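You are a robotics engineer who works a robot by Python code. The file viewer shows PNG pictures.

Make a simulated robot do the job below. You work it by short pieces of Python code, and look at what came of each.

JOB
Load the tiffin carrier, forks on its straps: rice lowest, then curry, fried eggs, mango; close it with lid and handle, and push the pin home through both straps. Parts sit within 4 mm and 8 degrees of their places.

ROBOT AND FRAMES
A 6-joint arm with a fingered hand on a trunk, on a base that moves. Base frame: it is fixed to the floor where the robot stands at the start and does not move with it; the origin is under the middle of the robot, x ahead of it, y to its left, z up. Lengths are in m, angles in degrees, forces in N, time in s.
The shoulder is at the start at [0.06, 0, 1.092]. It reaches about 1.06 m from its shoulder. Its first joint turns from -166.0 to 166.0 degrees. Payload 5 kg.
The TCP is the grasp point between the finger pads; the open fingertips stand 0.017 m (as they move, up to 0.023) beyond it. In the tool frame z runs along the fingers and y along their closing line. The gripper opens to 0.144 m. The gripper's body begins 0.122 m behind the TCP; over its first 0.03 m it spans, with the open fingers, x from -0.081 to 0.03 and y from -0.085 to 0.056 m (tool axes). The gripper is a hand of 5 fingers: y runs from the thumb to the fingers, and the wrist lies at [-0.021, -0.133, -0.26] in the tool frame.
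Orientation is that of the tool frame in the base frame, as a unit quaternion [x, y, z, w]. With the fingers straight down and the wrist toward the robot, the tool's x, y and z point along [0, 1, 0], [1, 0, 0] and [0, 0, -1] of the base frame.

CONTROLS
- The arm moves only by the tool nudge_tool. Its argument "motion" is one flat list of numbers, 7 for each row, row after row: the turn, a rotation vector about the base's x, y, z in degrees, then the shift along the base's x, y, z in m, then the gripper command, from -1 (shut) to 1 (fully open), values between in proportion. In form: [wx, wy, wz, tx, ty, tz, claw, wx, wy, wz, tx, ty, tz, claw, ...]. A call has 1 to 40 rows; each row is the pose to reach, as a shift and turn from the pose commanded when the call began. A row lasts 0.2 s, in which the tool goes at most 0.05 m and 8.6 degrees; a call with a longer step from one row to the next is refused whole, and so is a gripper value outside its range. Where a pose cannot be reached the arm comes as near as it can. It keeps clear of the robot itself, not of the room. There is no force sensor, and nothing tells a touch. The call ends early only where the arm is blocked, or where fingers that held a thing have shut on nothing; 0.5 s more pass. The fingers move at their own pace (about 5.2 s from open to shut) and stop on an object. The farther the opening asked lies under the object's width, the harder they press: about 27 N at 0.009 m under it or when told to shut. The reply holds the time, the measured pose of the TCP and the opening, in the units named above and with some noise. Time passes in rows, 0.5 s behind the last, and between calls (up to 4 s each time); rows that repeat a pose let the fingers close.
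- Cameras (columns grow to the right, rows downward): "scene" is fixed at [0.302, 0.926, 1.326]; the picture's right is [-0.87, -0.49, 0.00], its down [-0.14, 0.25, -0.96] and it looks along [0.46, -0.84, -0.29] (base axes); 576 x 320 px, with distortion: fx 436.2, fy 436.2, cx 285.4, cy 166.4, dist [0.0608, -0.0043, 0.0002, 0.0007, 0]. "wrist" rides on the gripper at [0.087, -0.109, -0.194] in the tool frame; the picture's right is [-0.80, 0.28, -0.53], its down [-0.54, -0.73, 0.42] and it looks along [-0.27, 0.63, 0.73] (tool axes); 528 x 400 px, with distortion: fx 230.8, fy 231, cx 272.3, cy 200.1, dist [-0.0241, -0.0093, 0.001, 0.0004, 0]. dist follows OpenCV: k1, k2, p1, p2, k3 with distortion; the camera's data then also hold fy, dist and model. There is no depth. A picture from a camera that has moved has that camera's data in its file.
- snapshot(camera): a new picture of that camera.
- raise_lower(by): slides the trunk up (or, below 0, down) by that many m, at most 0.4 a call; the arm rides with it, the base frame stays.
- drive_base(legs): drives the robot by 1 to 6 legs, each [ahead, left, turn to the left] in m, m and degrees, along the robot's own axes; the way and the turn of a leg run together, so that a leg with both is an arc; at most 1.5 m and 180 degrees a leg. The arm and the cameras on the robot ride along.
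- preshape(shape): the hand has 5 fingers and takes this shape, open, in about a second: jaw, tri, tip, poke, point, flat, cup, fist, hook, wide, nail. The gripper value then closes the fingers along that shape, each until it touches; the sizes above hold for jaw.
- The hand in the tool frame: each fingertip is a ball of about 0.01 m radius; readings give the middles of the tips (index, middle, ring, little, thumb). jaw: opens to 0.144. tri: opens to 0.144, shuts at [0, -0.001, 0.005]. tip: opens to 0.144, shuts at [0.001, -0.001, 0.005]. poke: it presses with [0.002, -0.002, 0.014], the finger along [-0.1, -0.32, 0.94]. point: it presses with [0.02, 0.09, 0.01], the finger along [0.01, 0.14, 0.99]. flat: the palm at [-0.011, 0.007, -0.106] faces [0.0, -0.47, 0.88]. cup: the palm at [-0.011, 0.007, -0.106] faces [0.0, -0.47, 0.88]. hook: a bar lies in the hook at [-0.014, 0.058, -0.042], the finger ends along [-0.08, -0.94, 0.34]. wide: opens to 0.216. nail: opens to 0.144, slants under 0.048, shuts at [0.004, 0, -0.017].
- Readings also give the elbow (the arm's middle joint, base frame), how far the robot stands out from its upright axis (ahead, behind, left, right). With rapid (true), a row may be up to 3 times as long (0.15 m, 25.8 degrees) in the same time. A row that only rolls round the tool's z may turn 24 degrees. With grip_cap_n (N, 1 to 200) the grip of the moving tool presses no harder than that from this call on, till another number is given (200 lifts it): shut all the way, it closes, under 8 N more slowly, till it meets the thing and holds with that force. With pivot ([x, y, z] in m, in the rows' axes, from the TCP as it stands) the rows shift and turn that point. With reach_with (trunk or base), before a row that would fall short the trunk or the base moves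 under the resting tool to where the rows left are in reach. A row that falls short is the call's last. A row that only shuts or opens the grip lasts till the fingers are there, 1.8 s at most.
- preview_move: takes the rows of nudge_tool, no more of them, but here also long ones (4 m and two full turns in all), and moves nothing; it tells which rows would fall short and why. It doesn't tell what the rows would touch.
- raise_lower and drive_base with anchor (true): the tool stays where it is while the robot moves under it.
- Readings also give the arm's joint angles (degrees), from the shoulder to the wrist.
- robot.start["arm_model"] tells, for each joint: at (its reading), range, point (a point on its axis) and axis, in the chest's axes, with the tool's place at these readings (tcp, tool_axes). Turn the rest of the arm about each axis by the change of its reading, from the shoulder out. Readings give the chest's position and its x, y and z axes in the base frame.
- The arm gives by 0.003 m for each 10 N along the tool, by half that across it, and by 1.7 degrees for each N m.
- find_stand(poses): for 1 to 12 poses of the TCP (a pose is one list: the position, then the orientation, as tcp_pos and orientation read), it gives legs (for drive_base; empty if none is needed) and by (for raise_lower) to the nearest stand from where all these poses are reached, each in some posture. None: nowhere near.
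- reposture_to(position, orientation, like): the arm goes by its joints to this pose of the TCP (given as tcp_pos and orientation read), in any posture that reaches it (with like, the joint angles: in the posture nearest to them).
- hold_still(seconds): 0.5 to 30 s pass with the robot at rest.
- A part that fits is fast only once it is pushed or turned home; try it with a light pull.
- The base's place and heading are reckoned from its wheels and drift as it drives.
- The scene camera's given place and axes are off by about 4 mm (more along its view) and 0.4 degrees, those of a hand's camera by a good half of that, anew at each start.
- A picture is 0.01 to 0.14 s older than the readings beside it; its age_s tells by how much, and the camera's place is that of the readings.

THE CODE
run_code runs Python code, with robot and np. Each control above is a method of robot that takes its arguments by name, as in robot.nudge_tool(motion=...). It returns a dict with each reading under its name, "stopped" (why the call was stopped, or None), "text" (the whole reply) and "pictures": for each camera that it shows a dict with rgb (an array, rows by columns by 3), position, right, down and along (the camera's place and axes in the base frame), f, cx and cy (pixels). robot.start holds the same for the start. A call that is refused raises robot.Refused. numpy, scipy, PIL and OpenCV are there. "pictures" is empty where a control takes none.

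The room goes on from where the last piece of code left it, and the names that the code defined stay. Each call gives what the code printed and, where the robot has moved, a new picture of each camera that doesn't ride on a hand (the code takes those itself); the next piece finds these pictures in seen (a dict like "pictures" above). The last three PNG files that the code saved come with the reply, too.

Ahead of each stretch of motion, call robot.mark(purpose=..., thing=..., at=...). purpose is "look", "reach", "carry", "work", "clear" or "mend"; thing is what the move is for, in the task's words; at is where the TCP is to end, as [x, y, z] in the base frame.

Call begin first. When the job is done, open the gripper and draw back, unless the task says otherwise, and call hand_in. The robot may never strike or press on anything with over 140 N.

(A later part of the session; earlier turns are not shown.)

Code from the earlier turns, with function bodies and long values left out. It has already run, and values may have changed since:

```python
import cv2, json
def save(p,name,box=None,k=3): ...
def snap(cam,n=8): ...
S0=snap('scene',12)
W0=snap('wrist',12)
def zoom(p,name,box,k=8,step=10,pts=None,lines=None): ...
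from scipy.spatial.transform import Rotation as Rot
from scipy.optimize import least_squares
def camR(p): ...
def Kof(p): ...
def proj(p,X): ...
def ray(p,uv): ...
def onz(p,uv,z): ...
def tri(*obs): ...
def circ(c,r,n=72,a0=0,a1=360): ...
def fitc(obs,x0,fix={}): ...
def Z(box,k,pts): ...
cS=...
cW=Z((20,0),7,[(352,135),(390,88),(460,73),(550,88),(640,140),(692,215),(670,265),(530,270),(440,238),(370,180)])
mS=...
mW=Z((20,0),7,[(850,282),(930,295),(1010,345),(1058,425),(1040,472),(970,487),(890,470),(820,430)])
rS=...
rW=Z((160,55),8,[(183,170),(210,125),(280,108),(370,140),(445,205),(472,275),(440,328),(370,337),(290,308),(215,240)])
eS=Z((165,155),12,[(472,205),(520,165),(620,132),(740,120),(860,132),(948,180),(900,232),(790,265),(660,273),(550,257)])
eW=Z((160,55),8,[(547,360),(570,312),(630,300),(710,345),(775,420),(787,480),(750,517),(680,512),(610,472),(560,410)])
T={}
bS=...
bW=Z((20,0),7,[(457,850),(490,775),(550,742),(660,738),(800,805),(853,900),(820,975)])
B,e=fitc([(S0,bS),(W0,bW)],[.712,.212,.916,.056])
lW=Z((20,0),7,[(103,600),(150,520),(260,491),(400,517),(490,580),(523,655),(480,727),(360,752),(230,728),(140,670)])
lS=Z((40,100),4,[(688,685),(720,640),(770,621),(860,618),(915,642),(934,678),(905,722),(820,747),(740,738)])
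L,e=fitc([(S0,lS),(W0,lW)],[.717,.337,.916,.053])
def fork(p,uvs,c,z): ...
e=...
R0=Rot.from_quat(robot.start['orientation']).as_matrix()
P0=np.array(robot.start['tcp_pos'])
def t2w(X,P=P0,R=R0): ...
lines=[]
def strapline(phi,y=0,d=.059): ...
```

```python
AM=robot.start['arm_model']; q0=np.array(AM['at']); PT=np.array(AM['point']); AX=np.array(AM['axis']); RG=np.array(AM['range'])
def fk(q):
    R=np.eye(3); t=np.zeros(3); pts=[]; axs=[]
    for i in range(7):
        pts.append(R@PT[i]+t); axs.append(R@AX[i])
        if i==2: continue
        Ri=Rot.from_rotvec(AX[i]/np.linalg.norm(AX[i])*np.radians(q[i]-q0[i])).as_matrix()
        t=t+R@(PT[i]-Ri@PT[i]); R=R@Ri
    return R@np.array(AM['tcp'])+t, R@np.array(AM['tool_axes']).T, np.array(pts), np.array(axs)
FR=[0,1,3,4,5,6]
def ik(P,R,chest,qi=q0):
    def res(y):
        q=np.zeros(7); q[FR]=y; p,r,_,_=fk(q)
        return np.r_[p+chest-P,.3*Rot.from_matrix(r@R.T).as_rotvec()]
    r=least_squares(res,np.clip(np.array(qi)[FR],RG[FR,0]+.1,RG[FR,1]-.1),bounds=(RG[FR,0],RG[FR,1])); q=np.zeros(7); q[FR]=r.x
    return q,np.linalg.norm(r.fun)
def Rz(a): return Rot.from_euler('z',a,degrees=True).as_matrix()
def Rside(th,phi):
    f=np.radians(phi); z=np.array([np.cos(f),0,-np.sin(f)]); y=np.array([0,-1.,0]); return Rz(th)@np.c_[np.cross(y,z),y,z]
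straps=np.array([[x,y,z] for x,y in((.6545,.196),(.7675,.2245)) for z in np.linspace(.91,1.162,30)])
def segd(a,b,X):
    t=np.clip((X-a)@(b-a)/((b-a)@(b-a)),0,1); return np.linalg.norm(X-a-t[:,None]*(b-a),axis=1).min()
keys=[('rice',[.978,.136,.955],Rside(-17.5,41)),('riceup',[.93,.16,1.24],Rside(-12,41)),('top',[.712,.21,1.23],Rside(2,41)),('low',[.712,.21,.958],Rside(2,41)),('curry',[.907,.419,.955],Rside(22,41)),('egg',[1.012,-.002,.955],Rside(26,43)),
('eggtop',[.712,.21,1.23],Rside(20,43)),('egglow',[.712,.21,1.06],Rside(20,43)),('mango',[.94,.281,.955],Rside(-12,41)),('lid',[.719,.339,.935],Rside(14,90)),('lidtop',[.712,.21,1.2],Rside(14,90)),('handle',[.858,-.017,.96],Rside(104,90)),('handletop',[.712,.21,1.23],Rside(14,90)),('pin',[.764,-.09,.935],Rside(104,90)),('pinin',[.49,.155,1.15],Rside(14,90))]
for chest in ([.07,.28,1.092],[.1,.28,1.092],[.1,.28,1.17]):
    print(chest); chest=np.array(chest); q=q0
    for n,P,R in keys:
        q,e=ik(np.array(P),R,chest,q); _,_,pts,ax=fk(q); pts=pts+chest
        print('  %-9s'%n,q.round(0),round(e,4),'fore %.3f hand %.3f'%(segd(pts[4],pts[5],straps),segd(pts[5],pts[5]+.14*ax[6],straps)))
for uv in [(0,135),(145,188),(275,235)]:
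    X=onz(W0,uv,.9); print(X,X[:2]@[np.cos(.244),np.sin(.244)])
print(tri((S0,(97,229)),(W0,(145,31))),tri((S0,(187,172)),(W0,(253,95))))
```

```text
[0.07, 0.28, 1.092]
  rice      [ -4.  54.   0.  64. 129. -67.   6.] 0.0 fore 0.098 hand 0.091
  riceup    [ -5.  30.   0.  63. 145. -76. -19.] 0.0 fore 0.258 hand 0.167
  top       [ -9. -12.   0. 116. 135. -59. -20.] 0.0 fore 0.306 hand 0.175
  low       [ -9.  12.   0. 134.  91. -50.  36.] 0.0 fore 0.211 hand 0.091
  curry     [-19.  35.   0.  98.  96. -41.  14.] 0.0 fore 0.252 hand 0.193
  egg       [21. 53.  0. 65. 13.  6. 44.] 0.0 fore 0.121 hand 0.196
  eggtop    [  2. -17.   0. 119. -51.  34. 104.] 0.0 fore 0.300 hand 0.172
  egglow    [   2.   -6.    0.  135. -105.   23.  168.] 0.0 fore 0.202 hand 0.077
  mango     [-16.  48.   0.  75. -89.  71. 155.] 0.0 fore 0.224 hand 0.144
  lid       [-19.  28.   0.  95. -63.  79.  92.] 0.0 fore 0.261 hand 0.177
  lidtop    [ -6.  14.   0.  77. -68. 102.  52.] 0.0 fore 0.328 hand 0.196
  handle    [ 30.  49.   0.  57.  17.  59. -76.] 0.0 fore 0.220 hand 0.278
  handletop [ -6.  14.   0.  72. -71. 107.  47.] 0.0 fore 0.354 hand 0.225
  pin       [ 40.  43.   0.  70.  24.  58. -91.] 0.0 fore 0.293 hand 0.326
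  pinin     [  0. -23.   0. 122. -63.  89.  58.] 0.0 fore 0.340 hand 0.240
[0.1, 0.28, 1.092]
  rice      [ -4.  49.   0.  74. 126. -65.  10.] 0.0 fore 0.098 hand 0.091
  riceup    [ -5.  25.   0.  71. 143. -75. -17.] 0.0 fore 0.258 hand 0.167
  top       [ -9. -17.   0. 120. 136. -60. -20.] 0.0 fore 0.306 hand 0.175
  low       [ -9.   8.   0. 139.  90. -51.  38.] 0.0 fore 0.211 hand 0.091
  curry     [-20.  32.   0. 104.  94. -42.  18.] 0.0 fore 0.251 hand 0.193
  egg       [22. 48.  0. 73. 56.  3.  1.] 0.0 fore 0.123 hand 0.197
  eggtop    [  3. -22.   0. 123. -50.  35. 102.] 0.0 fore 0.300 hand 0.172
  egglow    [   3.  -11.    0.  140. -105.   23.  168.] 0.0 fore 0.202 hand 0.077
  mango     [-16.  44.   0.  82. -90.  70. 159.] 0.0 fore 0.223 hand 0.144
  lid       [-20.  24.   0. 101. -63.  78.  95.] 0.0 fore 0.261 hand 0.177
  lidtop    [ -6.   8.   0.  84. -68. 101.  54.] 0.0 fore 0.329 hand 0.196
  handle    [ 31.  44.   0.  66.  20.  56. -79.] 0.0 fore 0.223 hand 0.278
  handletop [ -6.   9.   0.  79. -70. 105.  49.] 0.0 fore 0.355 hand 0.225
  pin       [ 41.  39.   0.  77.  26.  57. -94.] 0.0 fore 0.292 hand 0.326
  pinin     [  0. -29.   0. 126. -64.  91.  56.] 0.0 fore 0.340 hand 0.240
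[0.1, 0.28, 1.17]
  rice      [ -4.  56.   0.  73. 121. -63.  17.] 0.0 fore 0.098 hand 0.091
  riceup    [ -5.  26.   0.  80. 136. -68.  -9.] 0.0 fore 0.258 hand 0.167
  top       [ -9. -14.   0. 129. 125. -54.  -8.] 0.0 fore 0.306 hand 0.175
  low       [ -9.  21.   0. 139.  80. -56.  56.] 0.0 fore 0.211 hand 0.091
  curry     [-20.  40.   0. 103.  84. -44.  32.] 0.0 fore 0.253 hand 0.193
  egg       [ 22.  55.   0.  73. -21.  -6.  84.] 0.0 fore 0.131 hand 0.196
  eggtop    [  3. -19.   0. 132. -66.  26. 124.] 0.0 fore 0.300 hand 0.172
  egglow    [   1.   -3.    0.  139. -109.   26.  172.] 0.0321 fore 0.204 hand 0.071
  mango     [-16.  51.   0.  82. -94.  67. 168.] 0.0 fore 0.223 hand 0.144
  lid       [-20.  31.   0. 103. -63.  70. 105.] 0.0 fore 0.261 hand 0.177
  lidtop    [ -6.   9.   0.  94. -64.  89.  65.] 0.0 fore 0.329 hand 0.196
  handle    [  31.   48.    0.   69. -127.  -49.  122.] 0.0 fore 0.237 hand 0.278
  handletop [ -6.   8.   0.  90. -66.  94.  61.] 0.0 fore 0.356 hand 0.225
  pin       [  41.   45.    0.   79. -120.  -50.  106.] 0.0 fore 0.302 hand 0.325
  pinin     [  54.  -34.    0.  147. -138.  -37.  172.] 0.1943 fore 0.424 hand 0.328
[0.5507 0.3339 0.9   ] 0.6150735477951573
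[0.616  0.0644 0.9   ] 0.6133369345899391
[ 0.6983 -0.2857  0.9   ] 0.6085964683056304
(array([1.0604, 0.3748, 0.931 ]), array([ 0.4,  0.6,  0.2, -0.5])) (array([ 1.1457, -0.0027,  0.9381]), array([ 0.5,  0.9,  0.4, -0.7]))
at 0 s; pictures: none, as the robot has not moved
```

```python
def handpts(gap=.144):
    d=(.144-gap)/2; o=[]
    def cap(*P):
        for a,b in zip(P[:-1],P[1:]):
            for t in np.linspace(0,1,5): o.append(np.array(a)*(1-t)+np.array(b)*t)
    cap((.009,.042,-.115,.012),(.009,.06-.4*d,-.057,.011),(.009,.072-.75*d,-.02,.0105),(.009,.081-d,.007,.0105))
    cap((-.016,.045,-.11,.012),(-.016,.089-.4*d,-.06,.011),(-.016,.092-.75*d,-.019,.0105),(-.016,.082-d,.007,.0105))
    cap((-.039,.04,-.11,.012),(-.039,.062-.4*d,-.06,.011),(-.039,.074-.75*d,-.026,.0105),(-.039,.083-d,.002,.0105))
    cap((-.061,.035,-.115,.012),(-.061,.058-.4*d,-.075,.011),(-.061,.08-d,-.024,.0105))
    cap((0,-.05,-.135,.024),(0,-.066+.45*d,-.075,.018),(0,-.078+.75*d,-.03,.012),(0,-.083+d,.004,.0105))
    for x in(.008,-.025,-.06): cap((x,.03,-.112,.02),(x,-.06,-.17,.022))
    cap((-.021,-.07,-.18,.05),(-.021,-.133,-.26,.055))
    o.append(np.array([.087,-.109,-.194,.025]))
    return np.array(o)
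HP=handpts()
def clr(P,R,X=straps,H=HP):
    Wp=H[:,:3]@R.T+P; return (np.linalg.norm(Wp[:,None]-X[None],axis=2)-H[:,3:4]).min()
U=np.array([np.cos(np.radians(14)),np.sin(np.radians(14)),0]); V=np.array([-U[1],U[0],0]); EZ=np.array([0,0,1.])
chest=np.array([.1,.22,1.092])
q=np.array([-5,25,0,71,143,-75,-17.])
for n,P,R in [('pre',[.93,.12,1.25],Rside(-17.5,41))]+keys[:5]+[('egg',[1.012,-.002,.955],Rside(16,43)),('eggup',[.95,.03,1.2],Rside(14,43))]+keys[6:9]:
    q,e=ik(np.array(P),R,chest,q); _,_,pts,ax=fk(q); pts=pts+chest
    if n=='pre': qp=q.copy()
    print('  %-9s'%n,q.round(0),round(e,4),'fore %.3f hand %.3f'%(segd(pts[4],pts[5],straps),clr(np.array(P),R)))
for t in np.linspace(0,1,11):
    p,r,pts,_=fk(q0+(qp-q0)*t); p=p+chest; Wp=HP[:,:3]@r.T+p
    print(round(t,1),p,'minz %.3f maxu %.3f clr %.3f'%((Wp[:,2]-HP[:,3]).min(),(Wp@U+HP[:,3]).max(),clr(p,r)))
print(onz(S0,(278,160),.9))
```

```text
pre       [ -8.  29.   0.  64. 147. -86. -11.] 0.0 fore 0.257 hand 0.125
  rice      [ -9.  50.   0.  72. 130. -70.  12.] 0.0 fore 0.093 hand 0.039
  riceup    [-11.  26.   0.  69. 145. -81. -12.] 0.0 fore 0.258 hand 0.107
  top       [-19. -15.   0. 118. 138. -69. -11.] 0.0 fore 0.306 hand 0.067
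  low       [-19.  10.   0. 137. 102. -57.  38.] 0.0 fore 0.211 hand 0.008
  curry     [-26.  34.   0.  99. 102. -46.  16.] 0.0 fore 0.242 hand 0.106
  egg       [ 14.  45.   0.  80.  92. -16. -15.] 0.0 fore 0.105 hand 0.100
  eggup     [ 11.  21.   0.  82. 149. -33. -64.] 0.0 fore 0.224 hand 0.168
  eggtop    [ -8. -21.   0. 123. 141. -44. -44.] 0.0 fore 0.300 hand 0.084
  egglow    [ -8. -11.   0. 139.  97. -32.   0.] 0.0 fore 0.202 hand 0.011
  mango     [-21.  47.   0.  77. 133. -76.  19.] 0.0 fore 0.212 hand 0.050
0.0 [0.5564 0.0889 1.2414] minz 1.224 maxu 0.657 clr 0.113
0.1 [0.6564 0.1038 1.2883] minz 1.253 maxu 0.752 clr 0.146
0.2 [0.7434 0.1169 1.3449] minz 1.292 maxu 0.833 clr 0.147
0.3 [0.8143 0.1216 1.402 ] minz 1.337 maxu 0.891 clr 0.192
0.4 [0.8689 0.1148 1.4485] minz 1.379 maxu 0.928 clr 0.235
0.5 [0.909  0.0987 1.4745] minz 1.408 maxu 0.947 clr 0.278
0.6 [0.9368 0.0796 1.4735] minz 1.416 maxu 0.953 clr 0.263
0.7 [0.9532 0.0659 1.4443] minz 1.400 maxu 0.965 clr 0.248
0.8 [0.9581 0.0656 1.3913] minz 1.354 maxu 0.983 clr 0.225
0.9 [0.9506 0.0835 1.323 ] minz 1.280 maxu 0.991 clr 0.176
1.0 [0.93 0.12 1.25] minz 1.209 maxu 0.988 clr 0.125
[ 1.0494 -0.3659  0.9   ]
at 0 s; pictures: none, as the robot has not moved
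```

```python
def show(r):
    print({k:r[k] for k in('stopped','t','tcp_pos','orientation','finger_gap','joint angles','chest position','robot x, y, heading')}); print(r['fingertips'])
robot.mark(purpose='reach',thing='rice tin',at=[.557,.089,1.241])
r=robot.drive_base(legs=[[.10,.22,0]]); show(r)
W1=snap('wrist',12); S1=snap('scene',3); print(W1['position'])
zoom(W1,'a.png',(0,0,528,400),2.5,50,lines=[proj(W1,circ(t[:3],t[3])) for t in list(T.values())+[B,L]],pts=proj(W1,straps))
```

```text
{'stopped': None, 't': 2.0, 'tcp_pos': [0.5574, 0.0861, 1.2397], 'orientation': [0.707, 0.707, 0.0, 0.0], 'finger_gap': 0.1437, 'joint angles': [30.0, -23.0, 0.0, 108.9, -0.7, 73.5, -54.7], 'chest position': [0.1005, 0.2188, 1.0907], 'robot x, y, heading': [0.1007, 0.2187, -0.1]}
[[0.0088, 0.0808, 0.0057], [-0.0158, 0.0818, 0.0058], [-0.0394, 0.0832, -0.0007], [-0.0604, 0.0796, -0.0259], [0.0003, -0.0828, 0.0029]]
[0.4492 0.1737 1.4337]
at 2 s; pictures: scene, a.png
```

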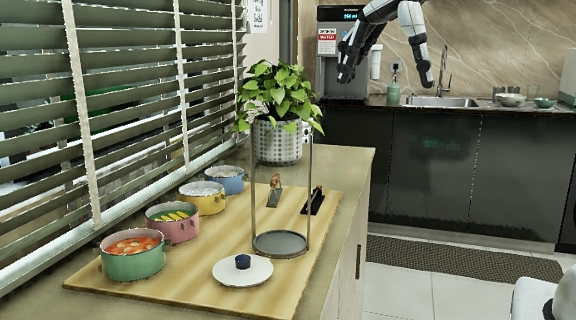

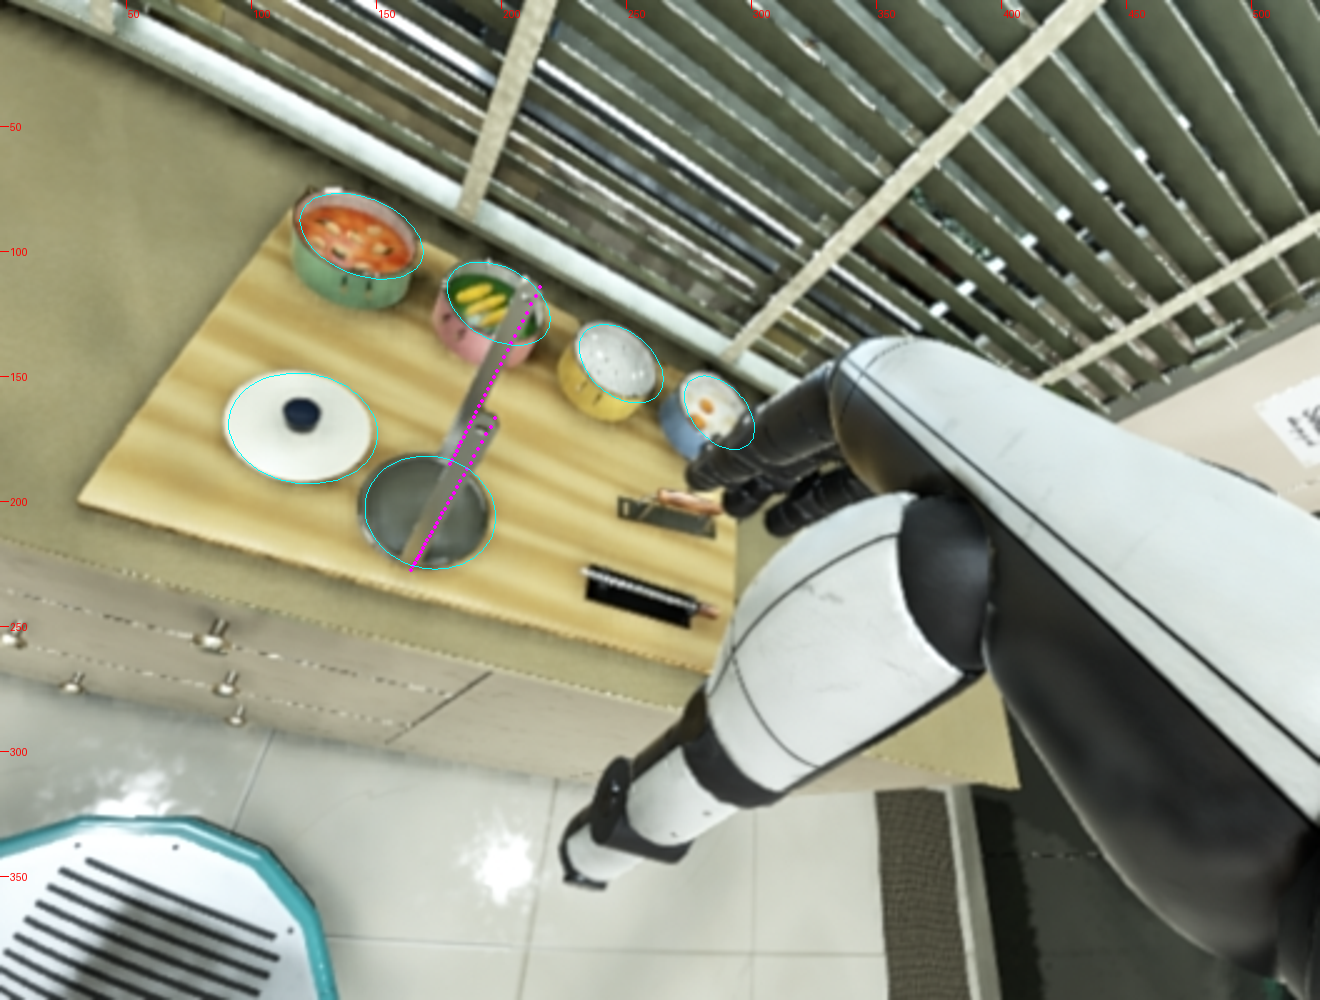

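```python
r1=r
def quat(R): return Rot.from_matrix(R).as_quat().tolist()
Pc=np.array([.92,.135,1.27]); Rc=Rside(-17.5,41)
qp,e=ik(Pc,Rc,chest,qp); print(qp,e)
robot.mark(purpose='reach',thing='rice tin',at=Pc.tolist())
try:
    r=robot.reposture_to(position=Pc.tolist(),orientation=quat(Rc),like=qp.tolist()); show(r)
    W2=snap('wrist',12); S2=snap('scene',3); r2=r
    zoom(W2,'a.png',(0,0,528,400),2.5,50,lines=[proj(W2,circ(t[:3],t[3])) for t in list(T.values())+[B,L]])
    zoom(S2,'b.png',(100,0,576,320),3,50)
except robot.Refused as ex: print(ex)
```

```text
[ -9.9864  27.592    0.      62.7276 149.0381 -89.2686 -10.4931] 2.944106364737233e-09
{'stopped': None, 't': 8.2, 'tcp_pos': [0.9204, 0.1349, 1.2711], 'orientation': [0.898, -0.137, 0.413, 0.063], 'finger_gap': 0.144, 'joint angles': [-10.3, 26.8, 0.0, 63.7, 148.7, -89.0, -10.0], 'chest position': [0.1026, 0.2193, 1.0907], 'robot x, y, heading': [0.1008, 0.2187, -0.1]}
[[0.0088, 0.0808, 0.0057], [-0.0158, 0.0818, 0.0058], [-0.0394, 0.0832, -0.0007], [-0.0605, 0.0795, -0.027], [0.0003, -0.0828, 0.0029]]
at 8 s; pictures: scene, a.png, b.png
```

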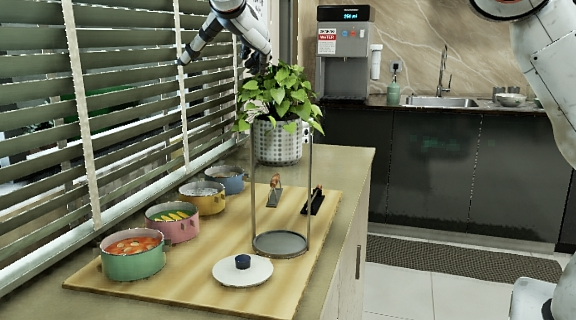

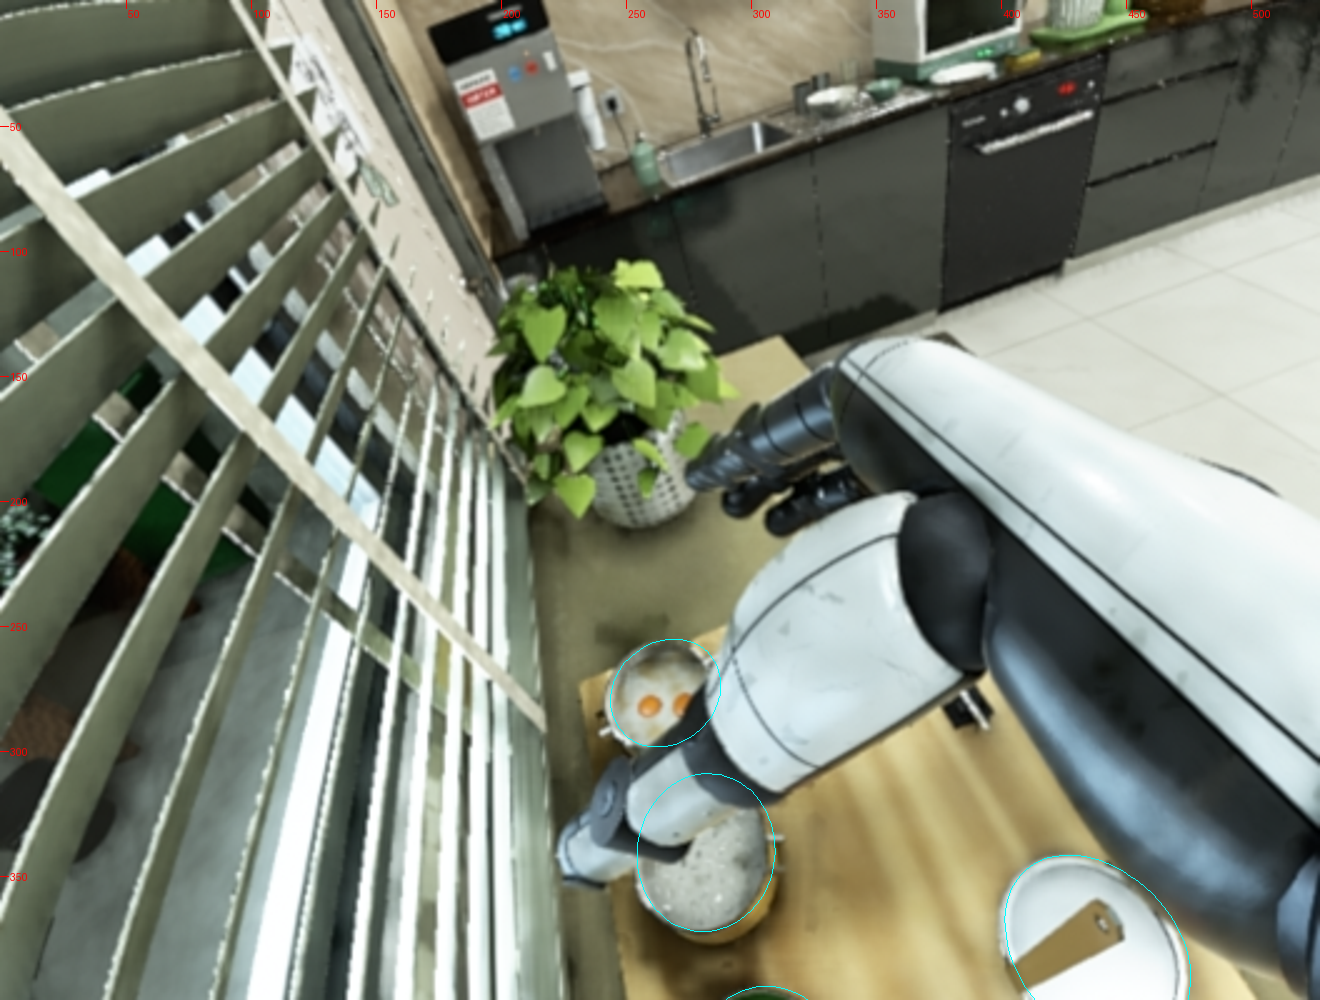

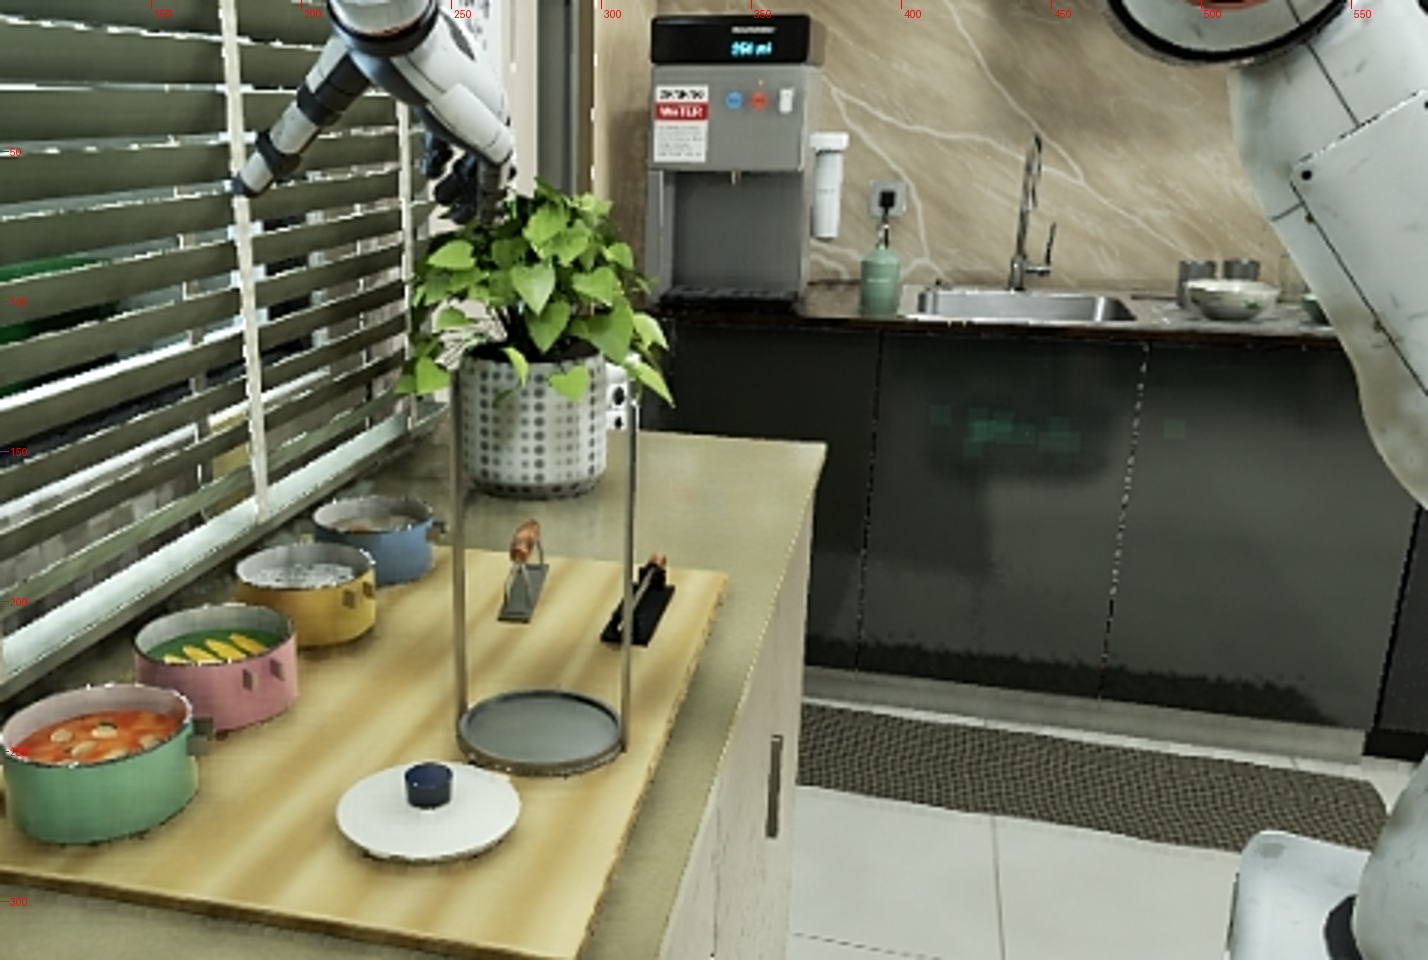

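```python
from scipy.spatial.transform import Slerp
from scipy.ndimage import gaussian_filter1d
Gc=.144; GM=.144
def plan(wps,v=.035,w=6.5,smooth=.0,ease=True):
    # wps: list of (P,R,gap)
    Ps=[Pc]+[np.array(a[0],float) for a in wps]; Rs=[Rc]+[a[1] for a in wps]; Gs=[Gc]+[a[2] for a in wps]
    s=[0]
    for i in range(1,len(Ps)):
        ang=np.degrees(Rot.from_matrix(Rs[i]@Rs[i-1].T).magnitude())
        s.append(s[-1]+max(np.linalg.norm(Ps[i]-Ps[i-1])/v,ang/w,abs(Gs[i]-Gs[i-1])/.0055,1e-3))
    s=np.array(s); N=801; d=np.linspace(0,s[-1],N)
    X=np.array([np.interp(d,s,[p[k] for p in Ps]) for k in range(3)]).T
    Wv=(Slerp(s,Rot.from_matrix(Rs))(np.clip(d,0,s[-1]))*Rot.from_matrix(Rc).inv()).as_rotvec(degrees=True)
    A=np.c_[Wv,X-Pc,np.interp(d,s,Gs)]
    if smooth:
        sg=smooth/v/(s[-1]/N); E=np.r_[2*A[0]-A[:0:-1],A,2*A[-1]-A[-2::-1]]; A=gaussian_filter1d(E,sg,axis=0)[N-1:2*N-1]
    n=int(np.ceil(s[-1]-1e-6)); sp=np.ones(max(n,1))
    if ease and n>=2: sp=np.r_[.3,.7,np.ones(n-2),.7,.3]
    tt=np.cumsum(sp)/sp.sum()*s[-1]
    rows=np.array([np.interp(tt,d,A[:,k]) for k in range(7)]).T
    rows[:,6]=np.clip(2*rows[:,6]/GM-1,-1,1)
    return rows
LOG=[]
def go(wps,v=.035,w=6.5,smooth=0,ease=True,**kw):
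    global Pc,Rc,Gc,last
    rows=plan(wps,v,w,smooth,ease); assert len(rows)<=40,len(rows)
    r=robot.nudge_tool(motion=rows.ravel().tolist(),**kw); last=r
    if r['stopped']: print('STOPPED',r['text']); Pc=np.array(r['tcp_pos']); Rc=Rot.from_quat(r['orientation']).as_matrix(); Gc=wps[-1][2]
    else: Pc=np.array(wps[-1][0],float); Rc=wps[-1][1]; Gc=wps[-1][2]
    print('rows',len(rows),'t',r['t'],'tcp',r['tcp_pos'],'err mm',((r['tcp_pos']-Pc)*1000).round(1),'rot',(Rot.from_quat(r['orientation'])*Rot.from_matrix(Rc).inv()).as_rotvec(degrees=True).round(2),'gap',r['finger_gap'],'q',r['joint angles'],'chest',r['chest position'])
    return r
VW={}
def look(name,n=10):
    w=snap('wrist',n); s=snap('scene',3)
    VW[name]=dict(W=w,S=s,P=np.array(last['tcp_pos']),R=Rot.from_quat(last['orientation']).as_matrix(),tips=np.array(last['fingertips']),Pc=Pc.copy(),Rc=Rc.copy(),r=last); return w,s
last=r2
robot.mark(purpose='reach',thing='rice tin',at=[.965,.145,1.11])
go([([.965,.145,1.11],Rside(-17.5,41),.136)])
W3,S3=look('3')
def armlines(r):
    _,_,pts,ax=fk(np.array(r['joint angles'])); C=np.array(r['chest axes']); pts=pts@C+r['chest position']; return pts,ax@C
pts,ax=armlines(last)
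zoom(W3,'a.png',(0,0,528,400),2.5,50,lines=[proj(W3,circ(t[:3],t[3])) for t in (T['rice'],T['egg'])])
zoom(S3,'b.png',(100,0,576,320),3,50,lines=[proj(S3,pts[3:])]+[proj(S3,pts[5]+rr*(np.outer(np.cos(np.linspace(0,6.3,40)),S3['right'])+np.outer(np.sin(np.linspace(0,6.3,40)),EZ))) for rr in(.05,.07)])
```

```text
rows 7 t 9.9 tcp [0.9653, 0.1436, 1.1081] err mm [ 0.3 -1.4 -1.9] rot [-0.12 -0.01 -0.  ] gap 0.1363 q [-10.3, 37.8, 0.0, 69.3, 139.7, -78.7, 1.2] chest [0.103, 0.2194, 1.0907]
at 10 s; pictures: scene, a.png, b.png
```

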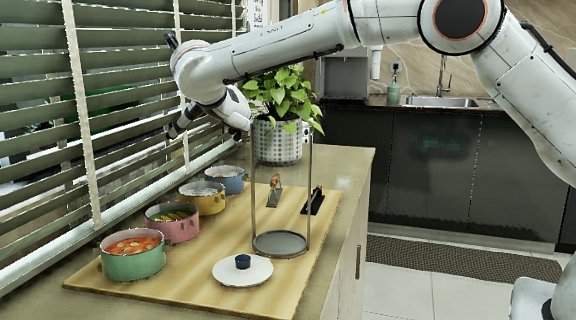

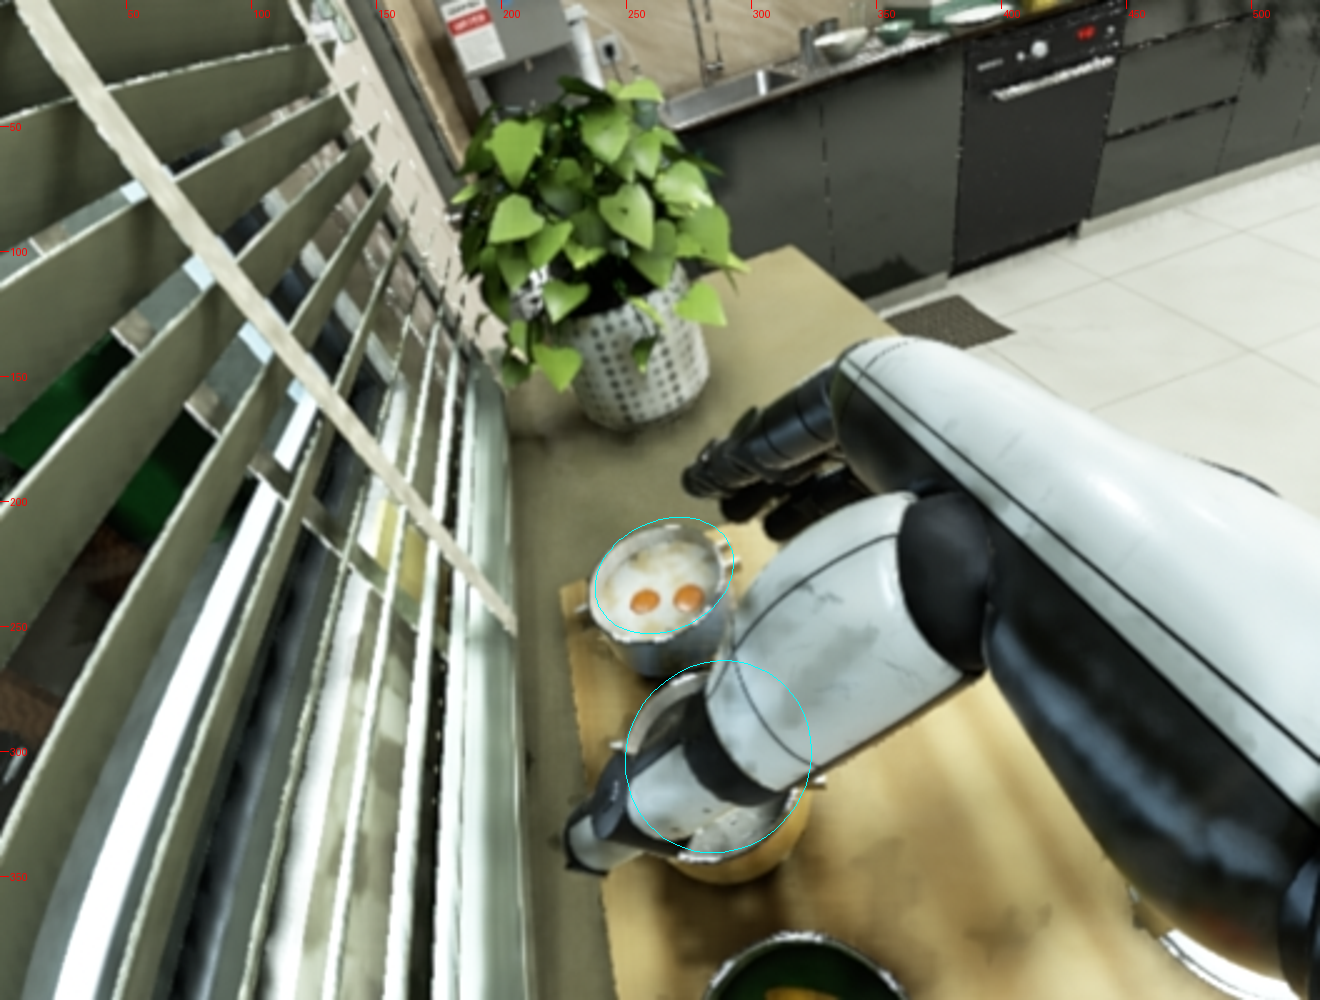

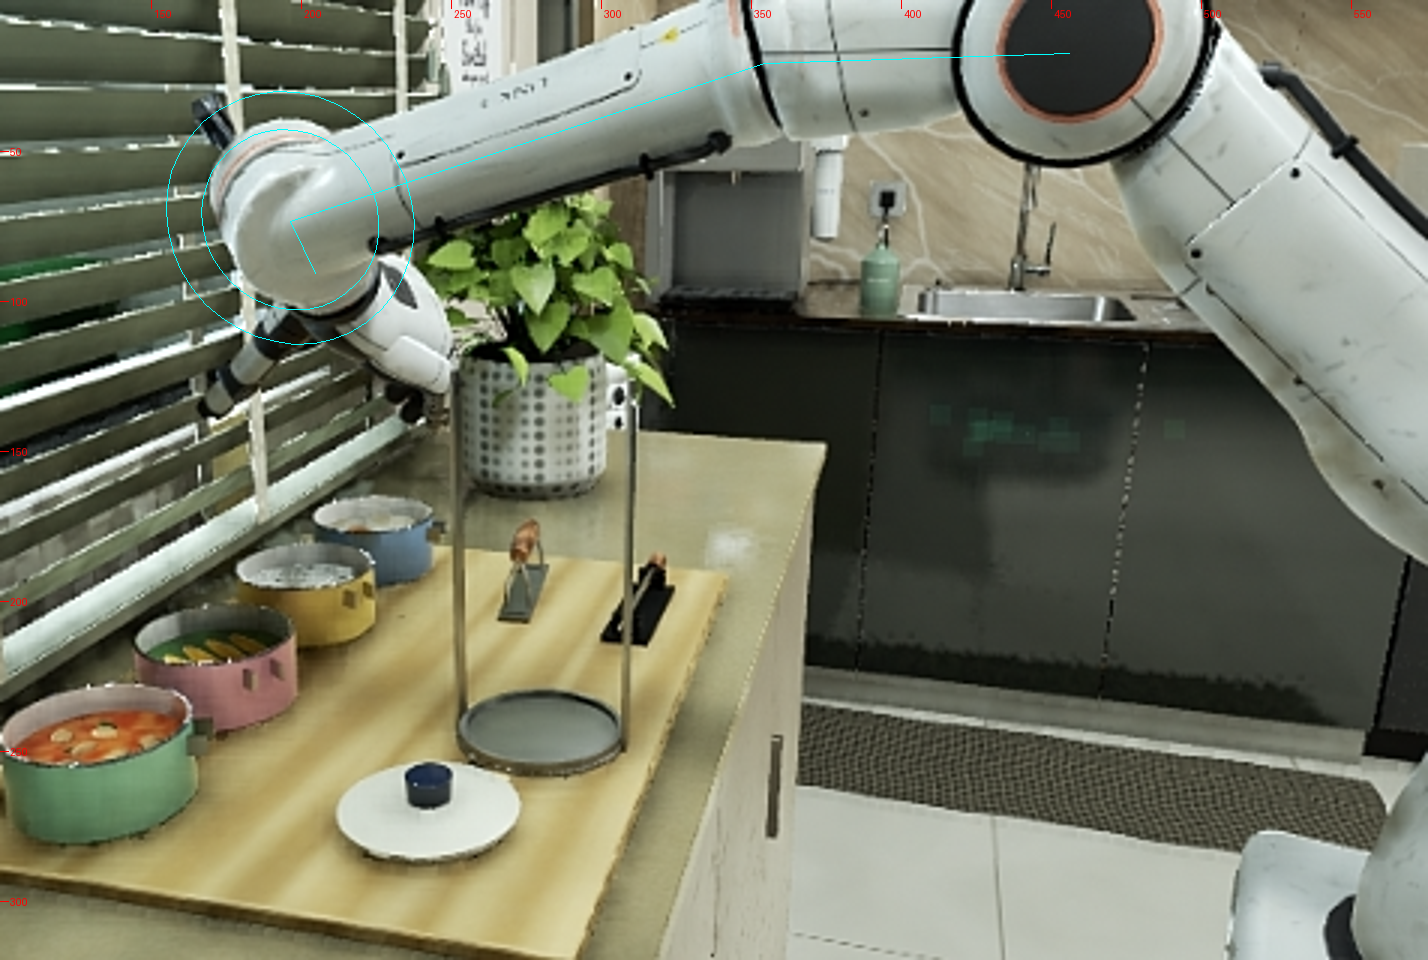

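```python
zoom(W1,'a.png',(80,65,280,235),6.5)
zoom(W2,'b.png',(225,245,485,400),5.5)
zoom(W3,'c.png',(215,195,385,400),6)
```

```text
at 10 s; pictures: a.png, b.png, c.png
```

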